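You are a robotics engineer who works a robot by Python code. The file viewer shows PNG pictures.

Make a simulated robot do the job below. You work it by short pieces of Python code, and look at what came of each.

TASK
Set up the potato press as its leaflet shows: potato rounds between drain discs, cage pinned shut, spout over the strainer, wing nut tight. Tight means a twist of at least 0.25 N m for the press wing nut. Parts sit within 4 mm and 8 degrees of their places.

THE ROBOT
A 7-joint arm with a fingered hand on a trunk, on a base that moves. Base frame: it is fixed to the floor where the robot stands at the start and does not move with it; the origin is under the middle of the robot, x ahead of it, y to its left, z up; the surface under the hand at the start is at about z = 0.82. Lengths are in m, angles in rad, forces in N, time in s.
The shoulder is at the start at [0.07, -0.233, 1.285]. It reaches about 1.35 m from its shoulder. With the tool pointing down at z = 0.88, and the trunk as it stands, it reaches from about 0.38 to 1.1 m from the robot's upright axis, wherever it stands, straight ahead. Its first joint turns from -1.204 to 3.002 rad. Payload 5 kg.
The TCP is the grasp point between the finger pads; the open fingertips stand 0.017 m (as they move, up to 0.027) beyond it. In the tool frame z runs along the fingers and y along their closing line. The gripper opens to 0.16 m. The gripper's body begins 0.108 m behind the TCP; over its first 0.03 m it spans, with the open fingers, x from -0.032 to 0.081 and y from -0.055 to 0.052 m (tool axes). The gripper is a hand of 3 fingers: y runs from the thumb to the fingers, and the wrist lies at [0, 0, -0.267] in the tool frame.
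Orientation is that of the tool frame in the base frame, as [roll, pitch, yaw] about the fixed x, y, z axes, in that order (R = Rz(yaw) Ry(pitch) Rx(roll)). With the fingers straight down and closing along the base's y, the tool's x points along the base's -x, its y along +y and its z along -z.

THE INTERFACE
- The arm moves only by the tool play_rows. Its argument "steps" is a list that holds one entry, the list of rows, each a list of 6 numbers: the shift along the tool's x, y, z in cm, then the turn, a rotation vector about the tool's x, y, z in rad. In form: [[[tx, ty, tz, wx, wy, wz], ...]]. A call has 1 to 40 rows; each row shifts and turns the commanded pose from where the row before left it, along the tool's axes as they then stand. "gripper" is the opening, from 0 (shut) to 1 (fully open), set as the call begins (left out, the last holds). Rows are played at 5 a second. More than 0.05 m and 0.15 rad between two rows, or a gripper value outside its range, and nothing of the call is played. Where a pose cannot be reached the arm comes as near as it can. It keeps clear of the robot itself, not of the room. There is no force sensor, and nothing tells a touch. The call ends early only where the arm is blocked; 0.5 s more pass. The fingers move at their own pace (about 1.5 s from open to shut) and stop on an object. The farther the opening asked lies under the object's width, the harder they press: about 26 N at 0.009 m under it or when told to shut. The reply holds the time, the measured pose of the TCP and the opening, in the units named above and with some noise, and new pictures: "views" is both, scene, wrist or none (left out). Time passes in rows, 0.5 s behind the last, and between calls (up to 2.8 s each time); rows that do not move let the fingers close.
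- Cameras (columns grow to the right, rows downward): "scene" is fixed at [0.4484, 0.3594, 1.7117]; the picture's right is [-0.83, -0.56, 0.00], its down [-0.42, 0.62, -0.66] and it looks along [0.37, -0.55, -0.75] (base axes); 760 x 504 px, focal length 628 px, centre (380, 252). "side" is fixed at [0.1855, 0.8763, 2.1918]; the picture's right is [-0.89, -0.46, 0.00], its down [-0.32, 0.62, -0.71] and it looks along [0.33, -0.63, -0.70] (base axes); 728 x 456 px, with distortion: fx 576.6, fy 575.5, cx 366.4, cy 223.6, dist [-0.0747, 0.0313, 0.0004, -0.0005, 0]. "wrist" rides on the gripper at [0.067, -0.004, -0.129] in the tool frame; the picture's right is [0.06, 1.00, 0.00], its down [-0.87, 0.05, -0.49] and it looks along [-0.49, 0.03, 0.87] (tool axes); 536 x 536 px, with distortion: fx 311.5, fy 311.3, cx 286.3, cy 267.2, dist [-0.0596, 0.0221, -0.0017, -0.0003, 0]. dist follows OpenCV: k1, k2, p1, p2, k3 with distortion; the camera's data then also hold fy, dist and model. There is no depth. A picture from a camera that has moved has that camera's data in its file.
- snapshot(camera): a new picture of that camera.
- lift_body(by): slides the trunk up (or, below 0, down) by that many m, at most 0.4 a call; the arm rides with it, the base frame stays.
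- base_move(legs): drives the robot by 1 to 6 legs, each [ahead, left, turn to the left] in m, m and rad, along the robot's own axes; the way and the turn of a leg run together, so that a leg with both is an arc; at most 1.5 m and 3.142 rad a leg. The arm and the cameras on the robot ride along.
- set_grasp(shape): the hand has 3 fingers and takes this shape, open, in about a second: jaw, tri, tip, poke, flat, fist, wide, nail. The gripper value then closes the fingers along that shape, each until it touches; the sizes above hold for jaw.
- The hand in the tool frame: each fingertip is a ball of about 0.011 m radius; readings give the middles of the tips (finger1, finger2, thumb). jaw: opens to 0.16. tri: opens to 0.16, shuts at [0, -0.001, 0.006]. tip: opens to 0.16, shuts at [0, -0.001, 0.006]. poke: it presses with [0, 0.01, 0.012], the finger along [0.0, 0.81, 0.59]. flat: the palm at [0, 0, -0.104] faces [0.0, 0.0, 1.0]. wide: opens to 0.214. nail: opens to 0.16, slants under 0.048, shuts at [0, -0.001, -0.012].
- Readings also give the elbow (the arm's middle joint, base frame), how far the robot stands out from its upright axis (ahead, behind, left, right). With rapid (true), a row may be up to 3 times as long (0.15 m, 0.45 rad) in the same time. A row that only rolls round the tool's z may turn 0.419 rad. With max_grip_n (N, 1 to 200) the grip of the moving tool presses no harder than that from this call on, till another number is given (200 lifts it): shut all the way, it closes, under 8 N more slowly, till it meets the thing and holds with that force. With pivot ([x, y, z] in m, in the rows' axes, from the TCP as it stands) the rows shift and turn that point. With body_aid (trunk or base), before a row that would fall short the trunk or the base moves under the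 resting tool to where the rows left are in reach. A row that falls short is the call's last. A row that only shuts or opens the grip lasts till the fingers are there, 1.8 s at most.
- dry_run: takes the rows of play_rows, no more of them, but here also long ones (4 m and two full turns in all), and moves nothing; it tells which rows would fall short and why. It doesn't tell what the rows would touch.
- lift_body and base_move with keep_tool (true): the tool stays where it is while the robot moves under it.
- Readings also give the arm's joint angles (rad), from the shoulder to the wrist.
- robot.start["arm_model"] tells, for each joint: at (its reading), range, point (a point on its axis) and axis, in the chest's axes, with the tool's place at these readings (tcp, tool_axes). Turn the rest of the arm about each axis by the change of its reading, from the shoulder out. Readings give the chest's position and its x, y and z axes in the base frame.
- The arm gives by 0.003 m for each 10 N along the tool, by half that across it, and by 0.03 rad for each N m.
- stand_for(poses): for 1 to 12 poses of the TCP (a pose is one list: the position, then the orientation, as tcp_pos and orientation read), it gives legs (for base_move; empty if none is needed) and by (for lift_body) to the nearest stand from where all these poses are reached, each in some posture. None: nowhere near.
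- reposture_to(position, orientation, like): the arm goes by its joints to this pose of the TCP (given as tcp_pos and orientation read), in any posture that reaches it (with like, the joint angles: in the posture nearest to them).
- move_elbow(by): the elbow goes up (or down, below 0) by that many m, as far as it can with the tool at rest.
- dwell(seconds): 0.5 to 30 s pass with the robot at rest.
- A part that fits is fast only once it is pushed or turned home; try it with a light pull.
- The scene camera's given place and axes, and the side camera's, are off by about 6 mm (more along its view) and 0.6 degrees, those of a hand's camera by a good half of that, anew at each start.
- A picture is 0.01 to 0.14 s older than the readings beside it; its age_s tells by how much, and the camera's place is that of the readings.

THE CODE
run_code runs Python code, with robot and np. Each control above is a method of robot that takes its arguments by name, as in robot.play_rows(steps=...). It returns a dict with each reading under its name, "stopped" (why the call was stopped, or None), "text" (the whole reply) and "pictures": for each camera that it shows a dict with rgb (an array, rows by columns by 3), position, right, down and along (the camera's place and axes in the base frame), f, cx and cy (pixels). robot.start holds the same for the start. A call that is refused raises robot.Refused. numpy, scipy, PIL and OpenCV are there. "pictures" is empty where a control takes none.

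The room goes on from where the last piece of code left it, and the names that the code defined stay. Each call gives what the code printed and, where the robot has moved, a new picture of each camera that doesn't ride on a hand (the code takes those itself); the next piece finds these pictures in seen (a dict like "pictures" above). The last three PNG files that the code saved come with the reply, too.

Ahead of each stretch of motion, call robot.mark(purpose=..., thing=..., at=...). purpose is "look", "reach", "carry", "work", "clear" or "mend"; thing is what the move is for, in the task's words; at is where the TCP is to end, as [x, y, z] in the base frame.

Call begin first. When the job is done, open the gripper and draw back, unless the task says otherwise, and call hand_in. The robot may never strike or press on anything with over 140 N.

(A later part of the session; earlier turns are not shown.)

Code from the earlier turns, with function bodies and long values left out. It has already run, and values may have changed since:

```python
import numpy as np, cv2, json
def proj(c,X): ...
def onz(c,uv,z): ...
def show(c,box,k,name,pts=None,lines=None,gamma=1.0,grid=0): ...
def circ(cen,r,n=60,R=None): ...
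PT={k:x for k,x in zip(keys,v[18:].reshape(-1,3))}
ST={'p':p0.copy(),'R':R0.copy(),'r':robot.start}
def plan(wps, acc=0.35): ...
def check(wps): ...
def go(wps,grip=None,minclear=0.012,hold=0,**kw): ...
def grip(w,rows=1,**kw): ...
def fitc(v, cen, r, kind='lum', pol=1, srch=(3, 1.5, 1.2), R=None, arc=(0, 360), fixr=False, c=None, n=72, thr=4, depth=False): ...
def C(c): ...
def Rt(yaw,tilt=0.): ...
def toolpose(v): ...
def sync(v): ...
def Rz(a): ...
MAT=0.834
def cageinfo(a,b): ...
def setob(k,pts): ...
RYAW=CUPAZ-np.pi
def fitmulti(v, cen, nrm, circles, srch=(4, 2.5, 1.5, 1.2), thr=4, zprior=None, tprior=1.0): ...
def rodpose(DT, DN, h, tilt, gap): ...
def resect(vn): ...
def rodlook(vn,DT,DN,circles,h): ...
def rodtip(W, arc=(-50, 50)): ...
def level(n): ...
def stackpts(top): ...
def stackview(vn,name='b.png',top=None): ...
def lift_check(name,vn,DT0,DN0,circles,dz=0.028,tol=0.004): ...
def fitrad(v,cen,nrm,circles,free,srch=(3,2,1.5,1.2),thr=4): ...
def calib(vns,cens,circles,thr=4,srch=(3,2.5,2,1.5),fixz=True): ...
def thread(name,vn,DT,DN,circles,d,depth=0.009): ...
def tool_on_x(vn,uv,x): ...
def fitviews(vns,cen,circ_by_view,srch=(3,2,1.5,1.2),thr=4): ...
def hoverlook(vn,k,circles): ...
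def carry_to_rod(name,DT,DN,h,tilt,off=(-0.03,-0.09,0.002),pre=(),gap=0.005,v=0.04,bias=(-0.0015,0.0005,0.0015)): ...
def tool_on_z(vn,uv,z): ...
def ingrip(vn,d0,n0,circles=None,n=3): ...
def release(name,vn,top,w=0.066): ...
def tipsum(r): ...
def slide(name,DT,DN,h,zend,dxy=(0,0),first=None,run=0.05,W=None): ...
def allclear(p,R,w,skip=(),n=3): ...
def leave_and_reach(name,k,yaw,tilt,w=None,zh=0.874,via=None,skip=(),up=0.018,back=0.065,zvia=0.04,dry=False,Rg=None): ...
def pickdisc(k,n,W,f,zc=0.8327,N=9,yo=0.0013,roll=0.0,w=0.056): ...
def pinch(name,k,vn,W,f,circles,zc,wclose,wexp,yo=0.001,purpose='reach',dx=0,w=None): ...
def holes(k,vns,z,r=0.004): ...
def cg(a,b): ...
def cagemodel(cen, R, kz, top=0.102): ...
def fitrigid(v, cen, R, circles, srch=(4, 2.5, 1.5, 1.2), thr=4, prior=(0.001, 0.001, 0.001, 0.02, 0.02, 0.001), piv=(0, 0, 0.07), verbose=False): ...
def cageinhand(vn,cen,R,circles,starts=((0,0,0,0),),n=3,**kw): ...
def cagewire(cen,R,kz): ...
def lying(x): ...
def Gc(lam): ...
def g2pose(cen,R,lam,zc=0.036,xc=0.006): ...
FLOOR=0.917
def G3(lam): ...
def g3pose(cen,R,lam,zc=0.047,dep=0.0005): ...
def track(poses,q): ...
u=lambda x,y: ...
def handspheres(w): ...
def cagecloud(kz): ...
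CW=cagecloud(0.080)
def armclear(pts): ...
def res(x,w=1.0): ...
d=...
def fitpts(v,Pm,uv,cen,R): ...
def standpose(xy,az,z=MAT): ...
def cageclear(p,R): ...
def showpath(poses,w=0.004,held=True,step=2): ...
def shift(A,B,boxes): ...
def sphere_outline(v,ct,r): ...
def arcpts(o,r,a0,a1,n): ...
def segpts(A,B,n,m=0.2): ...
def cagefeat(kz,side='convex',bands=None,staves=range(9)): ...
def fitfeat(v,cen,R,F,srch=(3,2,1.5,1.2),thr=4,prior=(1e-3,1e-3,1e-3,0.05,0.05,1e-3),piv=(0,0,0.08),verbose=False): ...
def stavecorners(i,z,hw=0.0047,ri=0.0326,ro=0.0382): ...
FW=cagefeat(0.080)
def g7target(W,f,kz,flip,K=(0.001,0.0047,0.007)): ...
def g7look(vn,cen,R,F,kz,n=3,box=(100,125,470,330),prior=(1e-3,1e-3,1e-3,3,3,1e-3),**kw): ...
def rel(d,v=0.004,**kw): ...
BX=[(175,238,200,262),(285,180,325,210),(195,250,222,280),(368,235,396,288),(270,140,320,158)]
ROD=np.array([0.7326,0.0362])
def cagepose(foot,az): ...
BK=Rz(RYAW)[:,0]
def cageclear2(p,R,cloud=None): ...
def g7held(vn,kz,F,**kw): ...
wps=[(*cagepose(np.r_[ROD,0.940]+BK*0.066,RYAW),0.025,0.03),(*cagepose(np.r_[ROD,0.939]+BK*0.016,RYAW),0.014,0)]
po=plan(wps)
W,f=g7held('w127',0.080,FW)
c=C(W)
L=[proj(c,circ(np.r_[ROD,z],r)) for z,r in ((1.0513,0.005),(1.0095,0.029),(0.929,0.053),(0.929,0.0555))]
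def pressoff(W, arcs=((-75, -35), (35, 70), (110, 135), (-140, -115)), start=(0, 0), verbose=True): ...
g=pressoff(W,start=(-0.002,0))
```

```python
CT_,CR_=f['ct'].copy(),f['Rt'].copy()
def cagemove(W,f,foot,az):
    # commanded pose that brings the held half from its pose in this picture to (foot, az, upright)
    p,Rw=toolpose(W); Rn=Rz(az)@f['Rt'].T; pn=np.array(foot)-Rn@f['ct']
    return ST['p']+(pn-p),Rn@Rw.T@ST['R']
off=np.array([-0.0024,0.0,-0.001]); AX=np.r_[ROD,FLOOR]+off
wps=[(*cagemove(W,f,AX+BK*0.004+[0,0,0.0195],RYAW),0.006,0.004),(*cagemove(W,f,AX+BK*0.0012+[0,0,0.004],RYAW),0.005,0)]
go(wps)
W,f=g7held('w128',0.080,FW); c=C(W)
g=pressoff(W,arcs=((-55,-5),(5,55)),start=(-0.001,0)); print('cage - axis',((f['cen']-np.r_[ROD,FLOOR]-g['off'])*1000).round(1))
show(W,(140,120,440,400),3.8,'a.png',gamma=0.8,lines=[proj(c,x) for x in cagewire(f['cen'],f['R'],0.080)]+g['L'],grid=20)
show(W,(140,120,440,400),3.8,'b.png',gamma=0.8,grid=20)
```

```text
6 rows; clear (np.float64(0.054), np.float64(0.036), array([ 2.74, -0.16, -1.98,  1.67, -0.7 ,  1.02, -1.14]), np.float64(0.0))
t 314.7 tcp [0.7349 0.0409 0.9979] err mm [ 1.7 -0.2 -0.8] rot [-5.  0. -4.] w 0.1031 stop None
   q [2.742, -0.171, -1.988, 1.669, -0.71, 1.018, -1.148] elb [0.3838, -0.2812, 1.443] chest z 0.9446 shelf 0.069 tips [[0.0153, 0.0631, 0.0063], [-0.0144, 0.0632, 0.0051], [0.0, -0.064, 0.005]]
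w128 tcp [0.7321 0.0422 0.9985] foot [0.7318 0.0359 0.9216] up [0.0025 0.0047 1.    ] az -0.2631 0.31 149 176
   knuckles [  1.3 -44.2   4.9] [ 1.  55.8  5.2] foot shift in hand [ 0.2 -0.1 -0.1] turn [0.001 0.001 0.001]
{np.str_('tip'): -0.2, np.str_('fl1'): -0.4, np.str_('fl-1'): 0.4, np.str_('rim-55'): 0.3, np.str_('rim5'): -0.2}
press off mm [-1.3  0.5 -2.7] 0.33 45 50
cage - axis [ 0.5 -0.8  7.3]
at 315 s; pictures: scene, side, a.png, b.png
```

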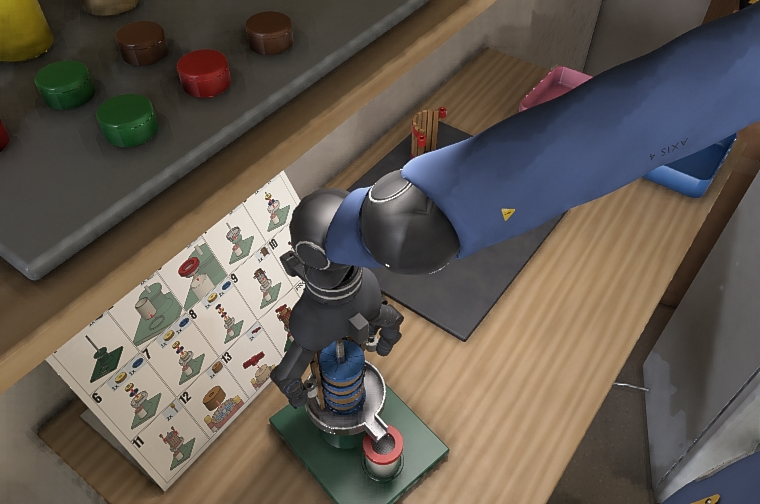

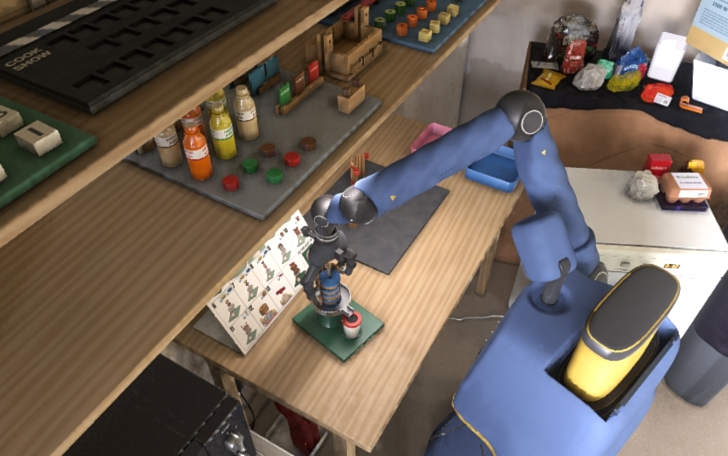

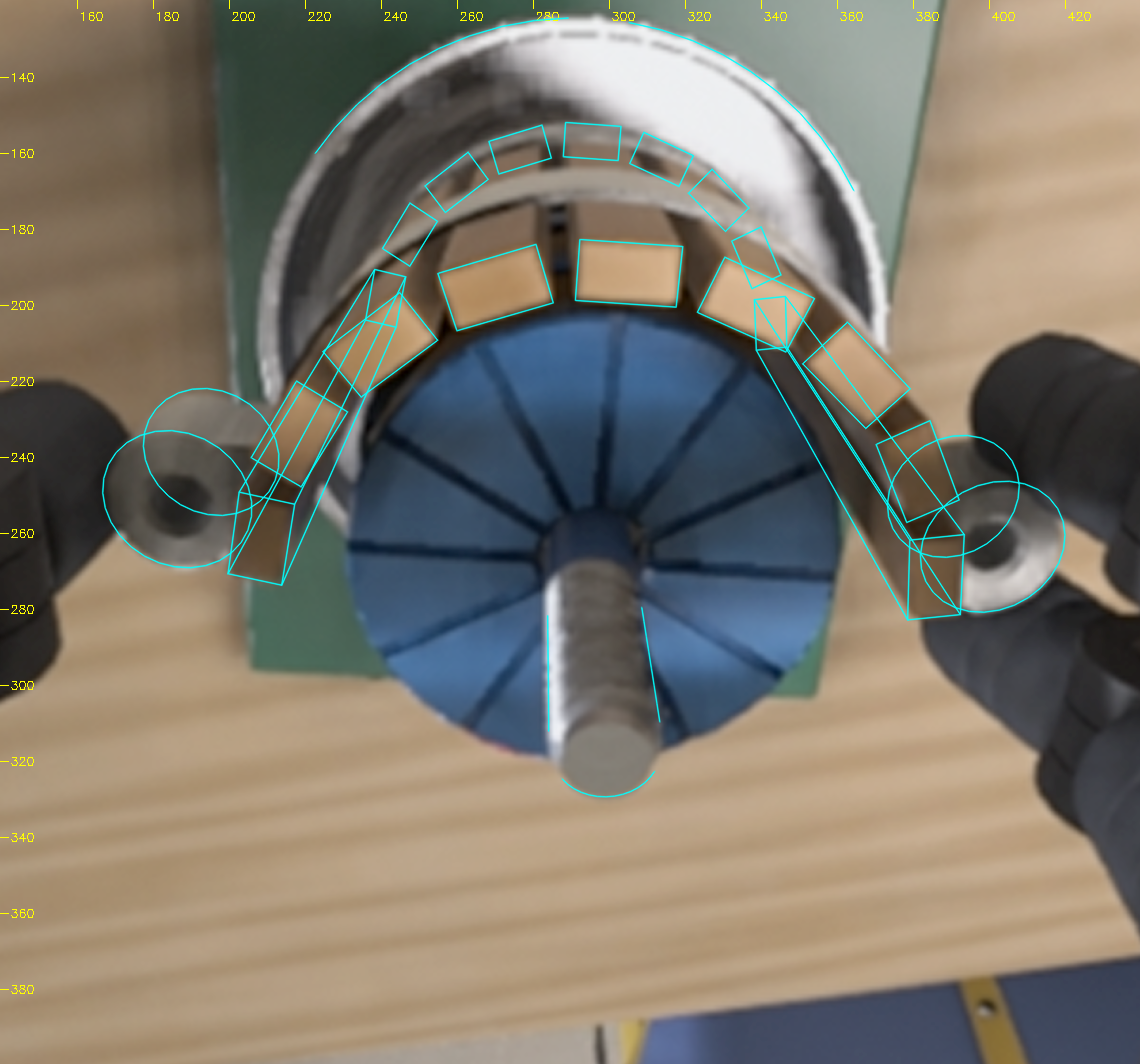

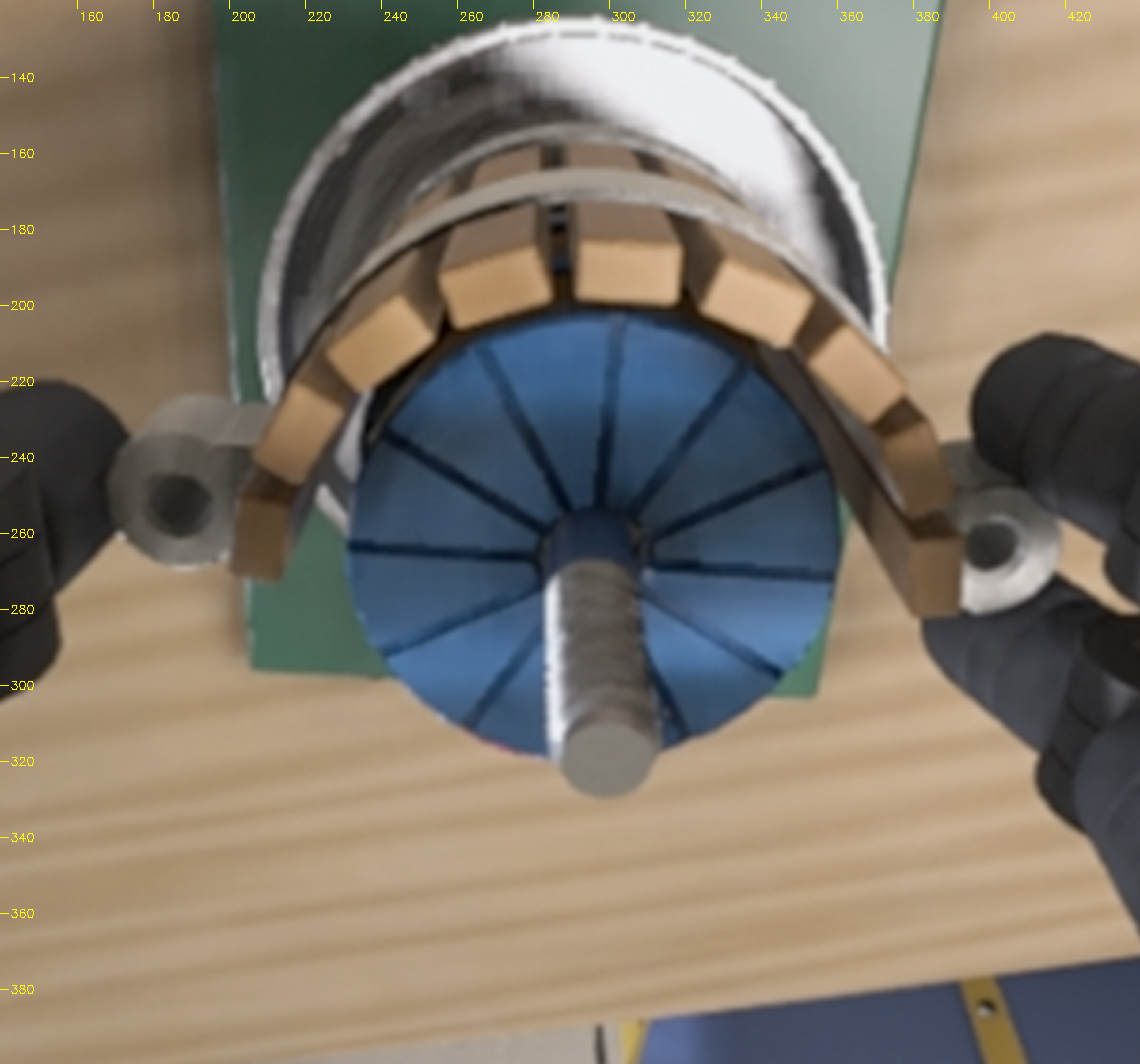

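```python
W0=W
go([(ST['p']+[-0.0002,0.0005,-0.0058],ST['R'],0.003,0)],hold=1)
W,f=g7held('w129',0.080,FW); c=C(W); print(shift(W0,W,BX))
g=pressoff(W,arcs=((-55,-5),(5,55)),start=(-0.001,0)); print('cage - axis',((f['cen']-np.r_[ROD,FLOOR]-g['off'])*1000).round(1))
show(W,(140,100,440,380),3.8,'b.png',gamma=0.8,grid=20)
```

```text
2 rows; clear (np.float64(0.07), np.float64(0.049), array([ 2.73, -0.16, -1.98,  1.68, -0.7 ,  1.  , -1.14]), np.float64(0.0))
t 315.8 tcp [0.7341 0.0418 0.9931] err mm [1.1 0.2 0.2] rot [-5.  0. -4.] w 0.1038 stop None
   q [2.737, -0.171, -1.984, 1.674, -0.709, 1.009, -1.143] elb [0.3879, -0.2823, 1.442] chest z 0.9446 shelf 0.072 tips [[0.0153, 0.0631, 0.0063], [-0.0144, 0.0632, 0.0051], [0.0001, -0.063, 0.005]]
w129 tcp [0.7322 0.0433 0.9941] foot [0.7322 0.037  0.9175] up [-0.004   0.0016  1.    ] az -0.2618 0.28 152 176
   knuckles [  1.1 -44.    4.3] [ 1. 56.  5.] foot shift in hand [ 0.4 -0.1 -0.4] turn [ 0.005  0.007 -0.001]
[(-0.07, 0.72, 0.99), (0.79, 1.4, 0.99), (-0.22, 1.58, 0.98), (0.91, 0.84, 0.97), (-0.67, -0.23, 0.99)]
{np.str_('tip'): -0.2, np.str_('fl1'): 0.1, np.str_('fl-1'): 0.2, np.str_('rim-55'): 0.2, np.str_('rim5'): -0.1}
press off mm [-1.   0.8 -0.3] 0.3 45 50
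cage - axis [0.6 0.  0.8]
at 316 s; pictures: scene, side, b.png
```

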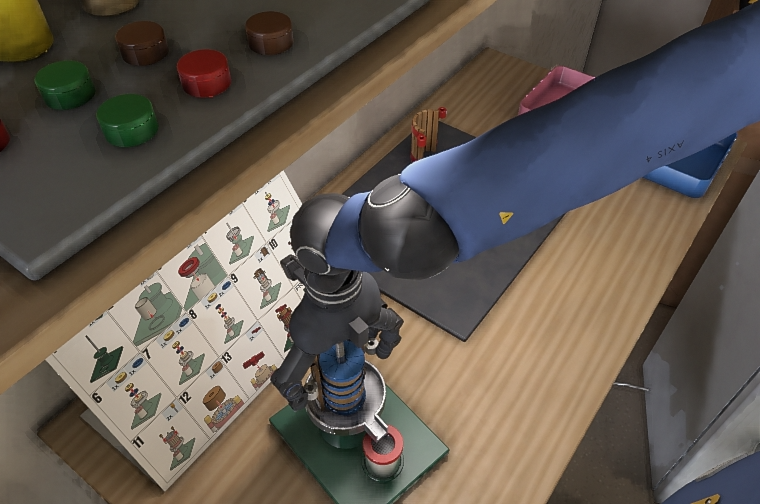

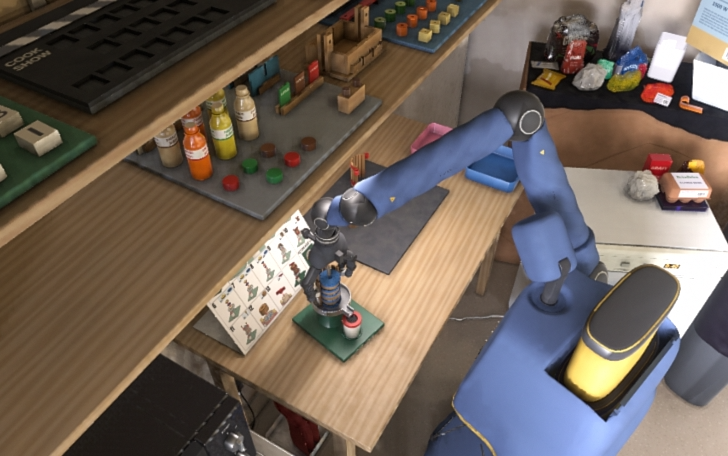

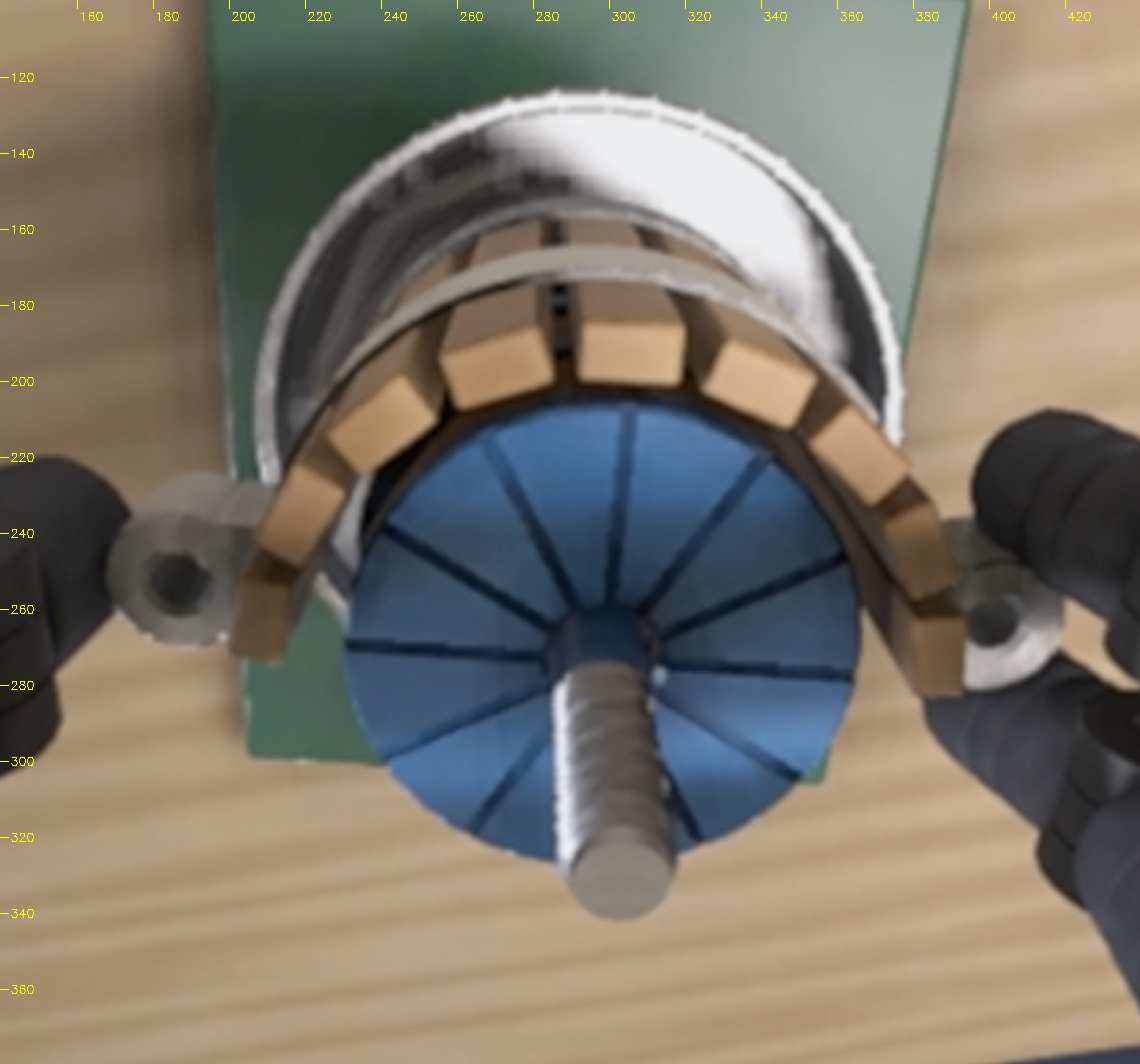

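```python
robot.mark(purpose='clear',thing='white-knuckle cage half',at=[float(v) for v in ST['p']])
r=grip(0.124,rows=1,max_grip_n=20)
W,f=g7look('w130',f['cen'],f['R'],FW,0.080,n=4,prior=(1e-3,1e-3,1e-3,0.3,0.3,1e-3)); c=C(W)
g=pressoff(W,arcs=((-55,-5),(5,55)),start=(-0.001,0)); print('cage - axis',((f['cen']-np.r_[ROD,FLOOR]-g['off'])*1000).round(1))
```

```text
t 316.9 tcp [0.7342 0.0419 0.9926] err mm [ 1.2  0.3 -0.3] rot [-5.  0. -4.] w 0.124 stop None
   q [2.737, -0.171, -1.984, 1.674, -0.709, 1.007, -1.143] elb [0.3879, -0.2823, 1.442] chest z 0.9446 shelf 0.073 tips [[0.0152, 0.0719, 0.0064], [-0.0143, 0.0731, 0.0065], [-0.0003, -0.0736, 0.0048]]
w130 tcp [0.7323 0.0433 0.9936] foot [0.7326 0.037  0.9178] up [-0.0074  0.0013  1.    ] az -0.2621 0.31 155 176
   thumb knuckle [  1.2 -44.    3.5] finger knuckle [ 1.1 56.   4.4]
{np.str_('tip'): -0.2, np.str_('fl1'): 0.2, np.str_('fl-1'): 0.1, np.str_('rim-55'): 0.3, np.str_('rim5'): -0.2}
press off mm [-1.1  0.7 -0.3] 0.31 43 50
cage - axis [1.1 0.  1. ]
at 317 s; pictures: scene, side, a.png
```

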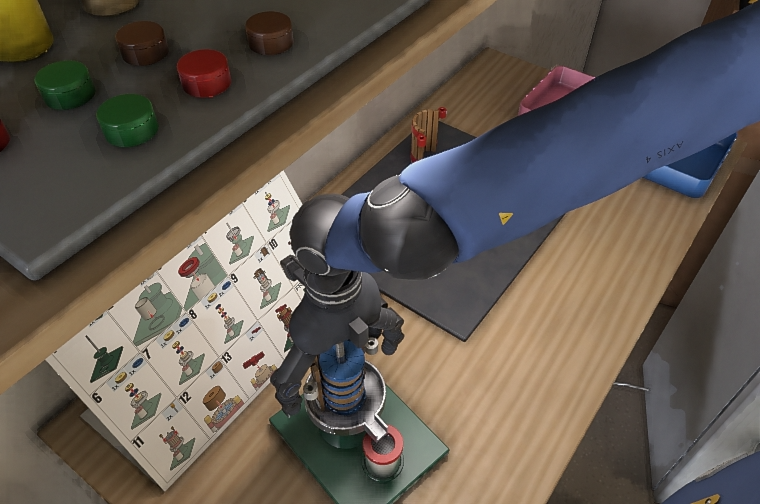

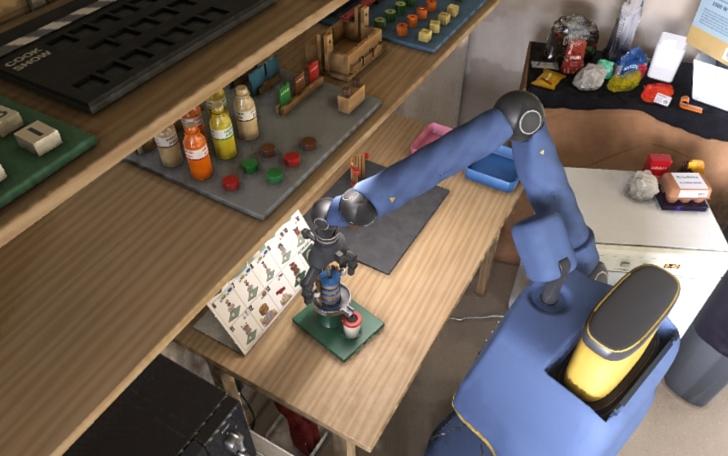

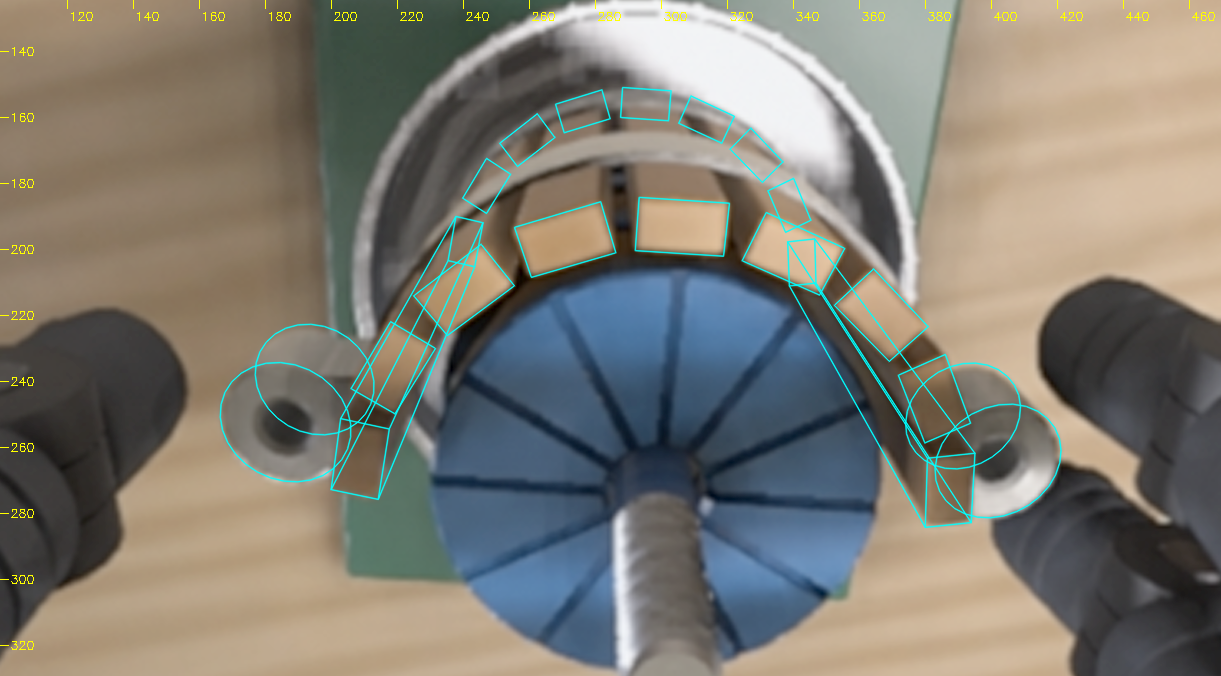

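```python
WC=np.r_[ROD,FLOOR+0.0005]+np.array([0.0008,0,0]); WAZ=-0.262
setob('wcage',CW@Rz(WAZ).T+WC)
CRd=cagecloud(0.097)
sync(W); pa,Ra=ST['p'].copy(),ST['R'].copy()
RCc=np.array([0.9356,-0.5306,MAT]); RAZ=0.136
Rg=Rt(RAZ); ph=np.r_[RCc[:2],0.957]-Rg[:,1]*0.0055
Uv=-BK
wps=[(pa+[0,0,0.026]+Ra[:,1]*0.003,Ra,0.012,0.012),(pa+[0,0,0.03]+Uv*0.07,Ra,0.025,0.03),(np.array([0.68,-0.10,1.015]),Rt(2.3),0.04,0.06),(np.array([0.84,-0.40,0.995]),Rt(0.8),0.04,0.06),(ph+[-0.004,0.008,0.022],Rt(0.2),0.035,0.015),(ph,Rg,0.012,0)]
po=check(wps); tr=track(po,np.array(ST['r']['joint angles']))
for i in range(len(po)):
    p_,R_=po[i]; print(i,p_.round(3),tr[i][0].round(2),round(tr[i][2],3),allclear(p_,R_,0.124,n=2))
```

```text
30 rows; clear (np.float64(0.033), np.float64(0.03), array([ 2.36,  0.22, -2.39,  1.22, -1.32,  0.91,  0.32]), np.float64(0.0))
every row is in reach
fingertips at the last pose, as now bent (base frame): [[0.912, -0.47, 0.952], [0.941, -0.465, 0.951], [0.946, -0.612, 0.953]]
0 [0.732 0.042 1.002] [ 2.74 -0.15 -1.98  1.68 -0.71  1.02 -1.15] 0.066 [(2.1, 'wcage'), (29.1, 'stack')]
1 [0.731 0.041 1.014] [ 2.75 -0.15 -1.98  1.67 -0.71  1.04 -1.16] 0.058 [(6.8, 'wcage'), (30.1, 'stack')]
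2 [0.719 0.044 1.02 ] [ 2.77 -0.14 -1.97  1.68 -0.72  1.04 -1.14] 0.059 [(9.8, 'wcage'), (29.5, 'stack')]
3 [0.696 0.052 1.022] [ 2.78 -0.13 -1.93  1.72 -0.72  1.04 -1.11] 0.069 [(17.8, 'wcage'), (32.5, 'stack')]
4 [0.673 0.052 1.023] [ 2.79 -0.1  -1.9   1.76 -0.72  1.03 -1.08] 0.083 [(37.3, 'wcage'), (47.5, 'stack')]
5 [0.667 0.034 1.022] [ 2.77 -0.07 -1.89  1.79 -0.75  1.02 -1.  ] 0.084 [(38.1, 'stack'), (39.7, 'wcage')]
6 [ 0.671 -0.001  1.02 ] [ 2.76 -0.02 -1.91  1.82 -0.79  1.01 -0.92] 0.08 [(0.1, 'stack'), (22.4, 'rod')]
7 [ 0.674 -0.037  1.018] [ 2.74  0.02 -1.93  1.85 -0.82  1.   -0.85] 0.075 [(-7.8, 'stack'), (0.4, 'rod')]
8 [ 0.679 -0.072  1.016] [ 2.72  0.07 -1.95  1.87 -0.85  1.   -0.78] 0.069 [(1.9, 'wcage'), (14.0, 'stack')]
9 [ 0.688 -0.105  1.015] [ 2.71  0.11 -1.98  1.88 -0.88  0.99 -0.71] 0.062 [(32.5, 'wcage'), (54.1, 'stack')]
10 [ 0.698 -0.132  1.013] [ 2.7   0.13 -2.    1.88 -0.91  0.98 -0.64] 0.057 [(70.0, 'wcage'), (91.1, 'stack')]
11 [ 0.711 -0.158  1.011] [ 2.68  0.15 -2.03  1.86 -0.94  0.97 -0.57] 0.051 [(108.7, 'wcage'), (125.5, 'tray')]
12 [ 0.725 -0.184  1.009] [ 2.67  0.17 -2.06  1.85 -0.97  0.96 -0.51] 0.046 [(144.5, 'leaflet'), (147.6, 'wcage')]
13 [ 0.739 -0.21   1.008] [ 2.66  0.18 -2.09  1.83 -1.    0.95 -0.44] 0.042 [(133.7, 'leaflet'), (173.9, 'block')]
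14 [ 0.753 -0.236  1.006] [ 2.64  0.2  -2.11  1.81 -1.03  0.95 -0.38] 0.039 [(133.4, 'leaflet'), (149.7, 'block')]
15 [ 0.767 -0.262  1.004] [ 2.63  0.21 -2.14  1.78 -1.06  0.94 -0.31] 0.036 [(132.0, 'block'), (143.6, 'leaflet')]
16 [ 0.781 -0.288  1.002] [ 2.61  0.22 -2.17  1.75 -1.09  0.93 -0.25] 0.034 [(123.3, 'block'), (162.0, 'leaflet')]
17 [ 0.794 -0.315  1.001] [ 2.59  0.23 -2.19  1.72 -1.11  0.93 -0.18] 0.033 [(121.3, 'block'), (146.6, 'nut')]
18 [ 0.808 -0.341  0.999] [ 2.58  0.24 -2.22  1.68 -1.14  0.92 -0.12] 0.033 [(115.9, 'rcage'), (119.9, 'block')]
19 [ 0.822 -0.366  0.997] [ 2.56  0.25 -2.24  1.64 -1.17  0.92 -0.06] 0.032 [(86.3, 'rcage'), (125.0, 'block')]
20 [ 0.837 -0.392  0.995] [ 2.54  0.25 -2.26  1.59 -1.19  0.91  0.01] 0.033 [(62.4, 'rcage'), (124.1, 'block')]
21 [ 0.853 -0.416  0.993] [ 2.52  0.25 -2.29  1.54 -1.21  0.91  0.05] 0.035 [(47.9, 'rcage'), (116.3, 'block')]
22 [ 0.87  -0.441  0.99 ] [ 2.49  0.25 -2.31  1.48 -1.24  0.92  0.1 ] 0.038 [(41.2, 'rcage'), (112.1, 'block')]
23 [ 0.887 -0.465  0.987] [ 2.46  0.24 -2.34  1.41 -1.26  0.92  0.14] 0.042 [(45.3, 'rcage'), (108.1, 'pin2')]
24 [ 0.904 -0.489  0.984] [ 2.44  0.23 -2.37  1.34 -1.28  0.93  0.18] 0.046 [(31.8, 'rcage'), (106.8, 'wall')]
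25 [ 0.919 -0.509  0.981] [ 2.41  0.21 -2.39  1.28 -1.3   0.94  0.21] 0.052 [(29.3, 'rcage'), (91.4, 'wall')]
26 [ 0.928 -0.523  0.979] [ 2.39  0.21 -2.41  1.23 -1.31  0.95  0.24] 0.056 [(30.9, 'rcage'), (81.1, 'wall')]
27 [ 0.933 -0.53   0.973] [ 2.38  0.21 -2.41  1.22 -1.32  0.94  0.26] 0.062 [(27.0, 'rcage'), (76.1, 'wall')]
28 [ 0.935 -0.534  0.962] [ 2.36  0.22 -2.4   1.22 -1.31  0.92  0.3 ] 0.069 [(18.8, 'rcage'), (73.6, 'wall')]
29 [ 0.936 -0.536  0.957] [ 2.36  0.22 -2.4   1.22 -1.31  0.91  0.32] 0.072 [(14.0, 'rcage'), (72.6, 'wall')]
at 317 s; pictures: scene, side
```

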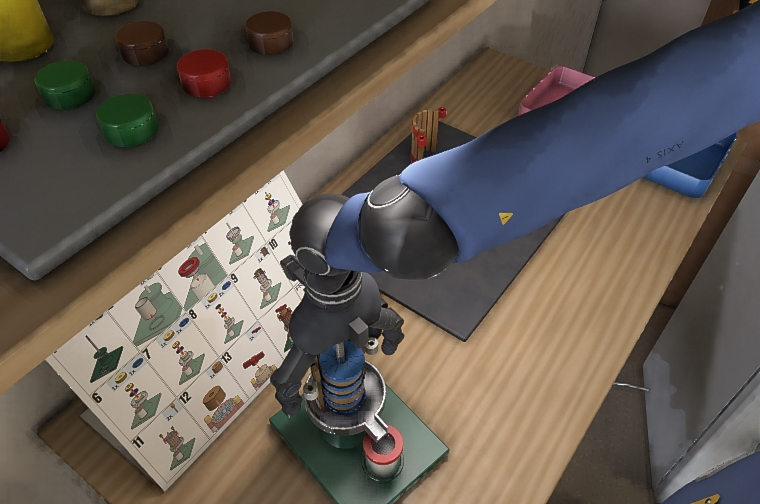

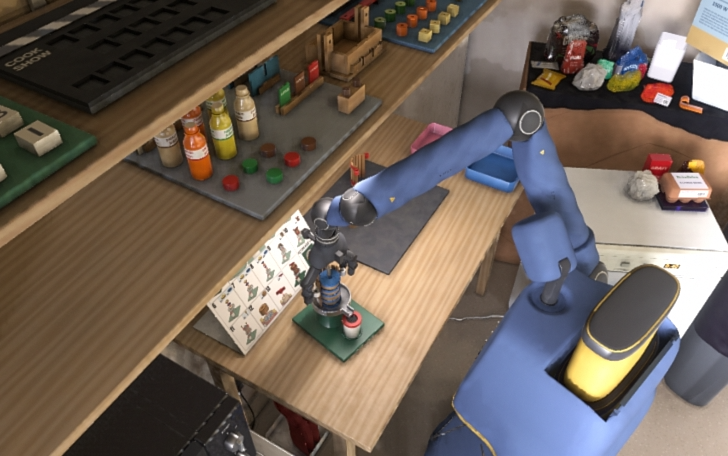

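```python
wps=[(pa+[0,0,0.026]+Ra[:,1]*0.003,Ra,0.012,0.012),(pa+[0,0,0.026]+BK*0.07,Ra,0.025,0.025),(np.array([0.81,-0.08,1.005]),Rt(2.35),0.04,0.05),(np.array([0.875,-0.38,0.992]),Rt(0.8),0.04,0.06),(ph+[-0.004,0.008,0.022],Rt(0.2),0.035,0.015),(ph,Rg,0.012,0)]
po=check(wps); tr=track(po,np.array(ST['r']['joint angles']))
for i in range(len(po)):
    p_,R_=po[i]; print(i,p_.round(3),tr[i][0].round(2),round(tr[i][2],3),allclear(p_,R_,0.124,n=2))
```

```text
30 rows; clear (np.float64(0.028), np.float64(0.026), array([ 2.35,  0.22, -2.36,  1.21, -1.35,  0.9 ,  0.31]), np.float64(0.0))
every row is in reach
fingertips at the last pose, as now bent (base frame): [[0.912, -0.47, 0.952], [0.942, -0.465, 0.951], [0.947, -0.613, 0.953]]
0 [0.732 0.042 1.003] [ 2.74 -0.15 -1.98  1.68 -0.71  1.02 -1.15] 0.065 [(2.1, 'wcage'), (29.1, 'stack')]
1 [0.733 0.041 1.014] [ 2.75 -0.15 -1.99  1.67 -0.71  1.04 -1.16] 0.057 [(7.9, 'wcage'), (30.6, 'stack')]
2 [0.745 0.037 1.02 ] [ 2.75 -0.16 -2.01  1.64 -0.71  1.06 -1.18] 0.049 [(8.2, 'wcage'), (29.5, 'stack')]
3 [0.769 0.032 1.02 ] [ 2.74 -0.18 -2.05  1.59 -0.7   1.07 -1.22] 0.042 [(13.6, 'wcage'), (31.8, 'stack')]
4 [0.791 0.023 1.019] [ 2.73 -0.2  -2.08  1.55 -0.7   1.08 -1.25] 0.036 [(32.6, 'wcage'), (44.6, 'stack')]
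5 [0.801 0.009 1.017] [ 2.71 -0.19 -2.1   1.54 -0.72  1.08 -1.21] 0.034 [(42.6, 'wcage'), (57.0, 'stack')]
6 [ 0.804 -0.016  1.014] [ 2.69 -0.16 -2.1   1.56 -0.76  1.07 -1.13] 0.033 [(52.8, 'wcage'), (65.3, 'stack')]
7 [ 0.806 -0.041  1.01 ] [ 2.67 -0.12 -2.11  1.57 -0.8   1.06 -1.05] 0.032 [(63.1, 'wcage'), (76.3, 'stack')]
8 [ 0.81  -0.067  1.007] [ 2.65 -0.09 -2.11  1.58 -0.84  1.06 -0.97] 0.031 [(81.2, 'wcage'), (94.5, 'stack')]
9 [ 0.814 -0.092  1.005] [ 2.63 -0.06 -2.12  1.59 -0.87  1.04 -0.89] 0.03 [(85.4, 'leaflet'), (100.7, 'wcage')]
10 [ 0.818 -0.118  1.003] [ 2.62 -0.03 -2.13  1.6  -0.91  1.03 -0.81] 0.029 [(74.6, 'leaflet'), (117.0, 'wcage')]
11 [ 0.824 -0.143  1.002] [ 2.61 -0.01 -2.14  1.6  -0.94  1.02 -0.73] 0.028 [(64.5, 'leaflet'), (133.2, 'wcage')]
12 [ 0.829 -0.168  1.001] [ 2.59  0.02 -2.15  1.6  -0.98  1.   -0.65] 0.028 [(55.2, 'leaflet'), (149.4, 'wcage')]
13 [ 0.835 -0.194  1.   ] [ 2.58  0.04 -2.16  1.59 -1.01  0.99 -0.57] 0.028 [(48.8, 'leaflet'), (153.3, 'wall')]
14 [ 0.84  -0.219  0.999] [ 2.57  0.07 -2.17  1.59 -1.04  0.98 -0.49] 0.027 [(59.8, 'leaflet'), (145.3, 'wall')]
15 [ 0.846 -0.245  0.998] [ 2.55  0.09 -2.18  1.58 -1.08  0.97 -0.41] 0.028 [(84.3, 'leaflet'), (137.8, 'block')]
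16 [ 0.851 -0.27   0.997] [ 2.54  0.11 -2.2   1.57 -1.11  0.96 -0.34] 0.029 [(114.3, 'leaflet'), (126.3, 'block')]
17 [ 0.857 -0.295  0.996] [ 2.53  0.13 -2.21  1.55 -1.14  0.95 -0.26] 0.03 [(120.6, 'block'), (129.0, 'wall')]
18 [ 0.862 -0.321  0.995] [ 2.51  0.15 -2.22  1.54 -1.17  0.94 -0.18] 0.031 [(119.9, 'block'), (120.4, 'rcage')]
19 [ 0.868 -0.346  0.993] [ 2.5   0.17 -2.24  1.51 -1.19  0.93 -0.11] 0.033 [(90.6, 'rcage'), (120.6, 'block')]
20 [ 0.875 -0.371  0.992] [ 2.49  0.19 -2.25  1.49 -1.22  0.92 -0.03] 0.035 [(64.7, 'rcage'), (114.4, 'block')]
21 [ 0.883 -0.397  0.99 ] [ 2.47  0.2  -2.27  1.45 -1.24  0.92  0.02] 0.037 [(45.5, 'rcage'), (111.5, 'block')]
22 [ 0.893 -0.426  0.988] [ 2.45  0.21 -2.29  1.41 -1.27  0.92  0.07] 0.041 [(34.9, 'rcage'), (109.3, 'block')]
23 [ 0.904 -0.454  0.985] [ 2.43  0.21 -2.32  1.36 -1.29  0.92  0.12] 0.044 [(37.1, 'rcage'), (108.3, 'block')]
24 [ 0.915 -0.482  0.983] [ 2.41  0.21 -2.34  1.31 -1.31  0.92  0.16] 0.05 [(31.4, 'rcage'), (96.9, 'wall')]
25 [ 0.924 -0.506  0.981] [ 2.39  0.21 -2.37  1.26 -1.33  0.93  0.19] 0.054 [(28.3, 'rcage'), (86.5, 'wall')]
26 [ 0.93  -0.521  0.979] [ 2.38  0.21 -2.38  1.22 -1.35  0.93  0.22] 0.058 [(30.8, 'rcage'), (79.6, 'wall')]
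27 [ 0.933 -0.53   0.973] [ 2.37  0.21 -2.38  1.21 -1.35  0.92  0.25] 0.064 [(27.0, 'rcage'), (75.9, 'wall')]
28 [ 0.935 -0.534  0.962] [ 2.35  0.22 -2.38  1.21 -1.34  0.9   0.28] 0.071 [(18.8, 'rcage'), (73.7, 'wall')]
29 [ 0.936 -0.536  0.957] [ 2.35  0.23 -2.37  1.21 -1.34  0.9   0.3 ] 0.074 [(14.0, 'rcage'), (72.6, 'wall')]
at 317 s; pictures: scene, side
```

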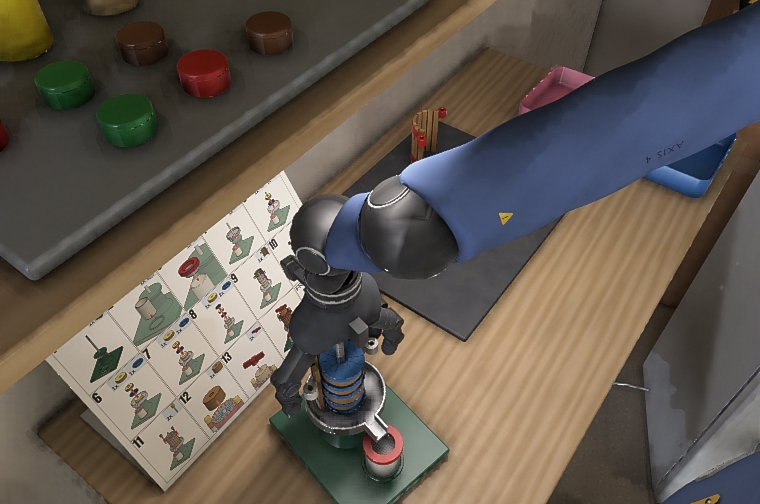

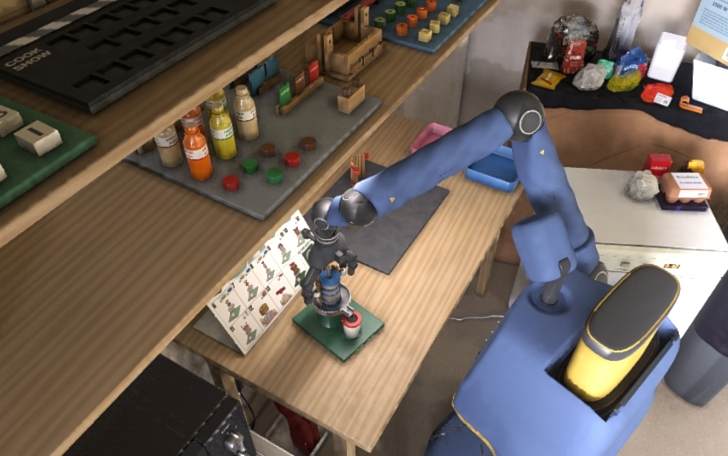

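```python
wps=[(pa+[0,0,0.027]+Ra[:,1]*0.003,Ra,0.011,0.009),(pa+[0,0,0.026]+BK*0.07,Ra,0.025,0.025),(np.array([0.805,-0.09,0.995]),Rt(2.35),0.04,0.05),(np.array([0.87,-0.38,0.982]),Rt(0.8),0.04,0.06),(ph+[-0.004,0.008,0.021],Rt(0.2),0.035,0.015),(ph,Rg,0.012,0)]
print(min(allclear(p_,R_,0.128,n=1)[0] for p_,R_ in plan(wps)[2:]))
robot.mark(purpose='reach',thing='red-knuckle cage half',at=[float(ph[0]),float(ph[1]),0.929])
go(wps,grip=0.129)
def cagefeat2(kz,kn=(-20,130),staves=range(9),holes=True,foot=None):
    F=[x for x in cagefeat(kz,staves=staves) if not x[0].startswith('kn') and (holes or not x[0].startswith('hole'))]
    for s in (1,-1): F.append(('kn%d'%s,)+arcpts((0,s*0.05,kz),0.0088,s*kn[0],s*kn[1],16))
    if foot: F.append(('foot',)+arcpts((0,0,0),0.0327,-foot,foot,24))
    return F
FR=cagefeat2(0.097,kn=(10,130),foot=65)
W,f=g7look('w131',RCc,Rz(RAZ),FR,0.097,n=4,box=(100,125,470,360),verbose=True)
show(W,(100,125,470,360),3.3,'b.png',gamma=0.7,grid=20)
```

```text
(11.1, 'wcage')
30 rows; clear (np.float64(0.034), np.float64(0.027), array([ 2.35,  0.22, -2.37,  1.22, -1.34,  0.9 ,  0.31]), np.float64(0.0))
t 323.4 tcp [ 0.9367 -0.5403  0.9595] err mm [ 0.4 -4.3  2.5] rot [ 2. -5.  3.] w 0.1284 stop None
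   q [2.356, 0.223, -2.37, 1.218, -1.342, 0.895, 0.307] elb [0.482, -0.5543, 1.3181] chest z 0.9447 shelf 0.073 tips [[0.0155, 0.0749, 0.0064], [-0.0151, 0.074, 0.0072], [-0.0004, -0.0759, 0.0059]]
{np.str_('in0'): -0.2, np.str_('out0'): 0.3, np.str_('sa0'): -0.1, np.str_('sb0'): -0.4, np.str_('out1'): -0.0, np.str_('sa1'): -0.1, np.str_('sb1'): -0.1, np.str_('in2'): 0.5, np.str_('out2'): 0.3, np.str_('sa2'): -0.4, np.str_('sb2'): -0.1, np.str_('in3'): 0.1, np.str_('out3'): 0.4, np.str_('sa3'): 0.3, np.str_('sb3'): -0.3, np.str_('in4'): 0.8, np.str_('out4'): -0.0, np.str_('sa4'): 0.7, np.str_('sb4'): -0.0, np.str_('in5'): 0.5, np.str_('out5'): -0.0, np.str_('sa5'): 0.3, np.str_('sb5'): -0.3, np.str_('in6'): 0.1, np.str_('out6'): 0.1, np.str_('sa6'): 0.4, np.str_('sb6'): -0.2, np.str_('in7'): 0.2, np.str_('out7'): 0.2, np.str_('sa7'): 0.3, np.str_('sb7'): 0.4, np.str_('in8'): 1.0, np.str_('out8'): 0.2, np.str_('sa8'): 0.2, np.str_('sb8'): -0.2, np.str_('hole1'): 0.4, np.str_('hole-1'): 0.1, np.str_('kn1'): -0.4, np.str_('kn-1'): -0.1, np.str_('foot'): -0.0}
w131 tcp [ 0.9359 -0.5393  0.9572] foot [ 0.9358 -0.5311  0.8339] up [-0.0002  0.002   1.    ] az 0.1283 0.3 156 204
   thumb knuckle [ -0.5 -41.7  34.3] finger knuckle [-1.4 58.3 34.5]
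at 323 s; pictures: scene, side, a.png, b.png
```

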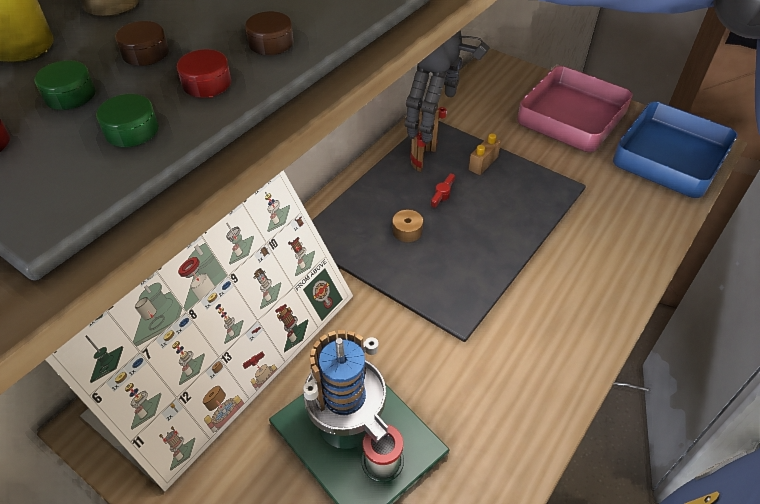

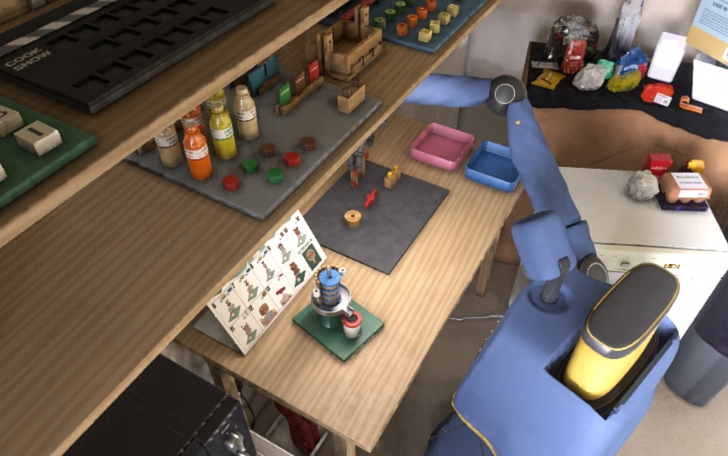

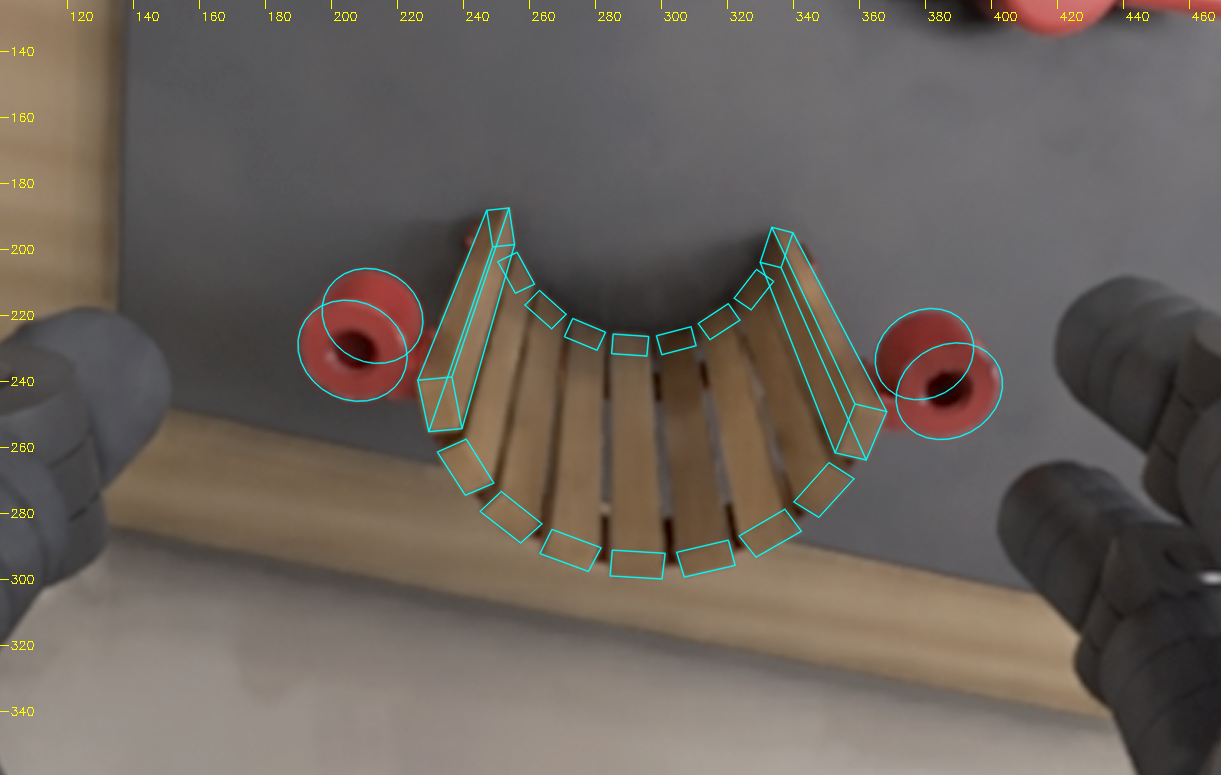

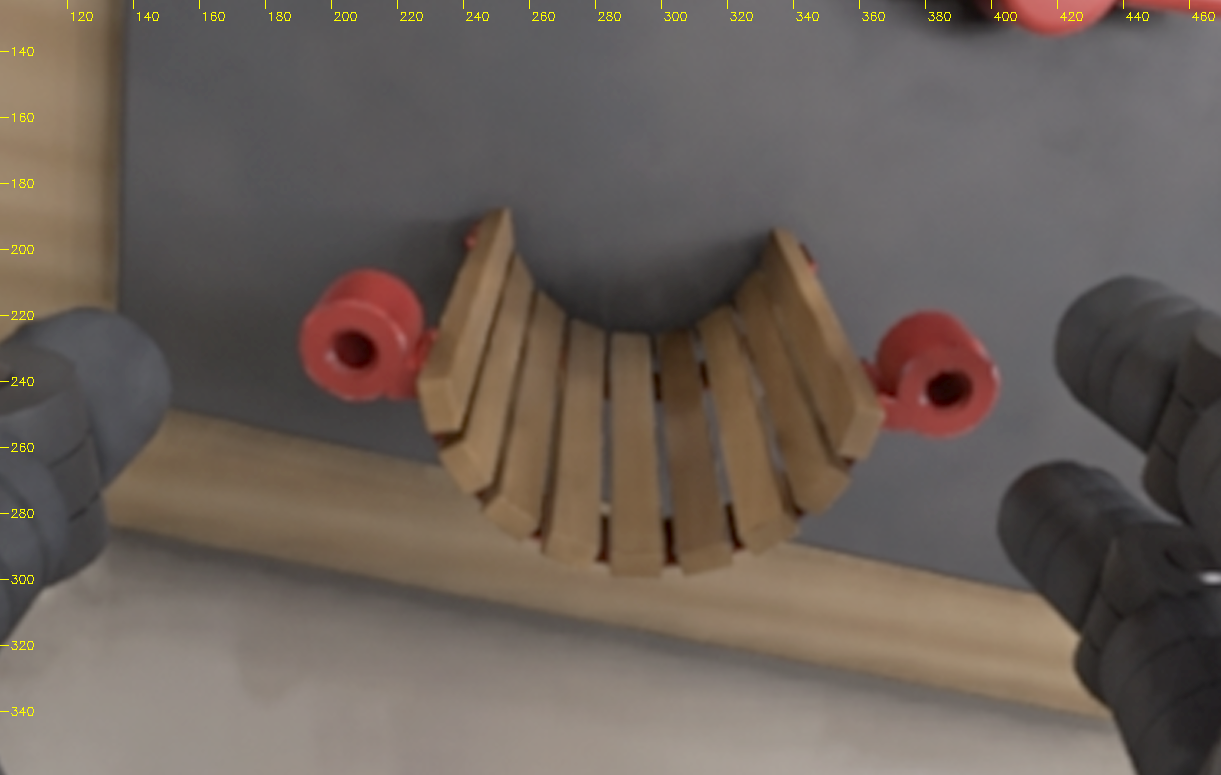

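```python
setob('rcage',CRd@f['R'].T+f['cen'])
pg,Rgc=g7target(W,f,0.097,False,K=(0.0011,0.0056,0.0048)); sync(W); print(pg,ST['p'])
go([(np.r_[pg[:2],pg[2]+0.016],Rgc,0.008,0.004),(pg,Rgc,0.006,0)],grip=0.117,hold=1)
W,f=g7look('w132',f['cen'],f['R'],FR,0.097,box=(100,150,470,370))
```

```text
[ 0.9376 -0.5363  0.9277] [ 0.9359 -0.5393  0.9572]
5 rows; clear (np.float64(0.078), np.float64(0.078), array([ 2.32,  0.24, -2.34,  1.26, -1.32,  0.85,  0.36]), np.float64(0.0))
t 324.8 tcp [ 0.9383 -0.5365  0.9286] err mm [ 0.7 -0.2  0.9] rot [-1. -7.  3.] w 0.1143 stop None
   q [2.323, 0.246, -2.339, 1.255, -1.318, 0.843, 0.361] elb [0.4871, -0.5715, 1.3028] chest z 0.9447 shelf 0.091 tips [[0.0146, 0.069, 0.006], [-0.0151, 0.0676, 0.0065], [-0.0003, -0.0698, 0.005]]
w132 tcp [ 0.9398 -0.5347  0.9291] foot [ 0.9381 -0.5297  0.8347] up [0.0008 0.0015 1.    ] az 0.1312 0.38 150 204
   thumb knuckle [  0.8 -44.7   5.3] finger knuckle [ 1.1 55.3  5.5]
at 325 s; pictures: scene, side, a.png
```

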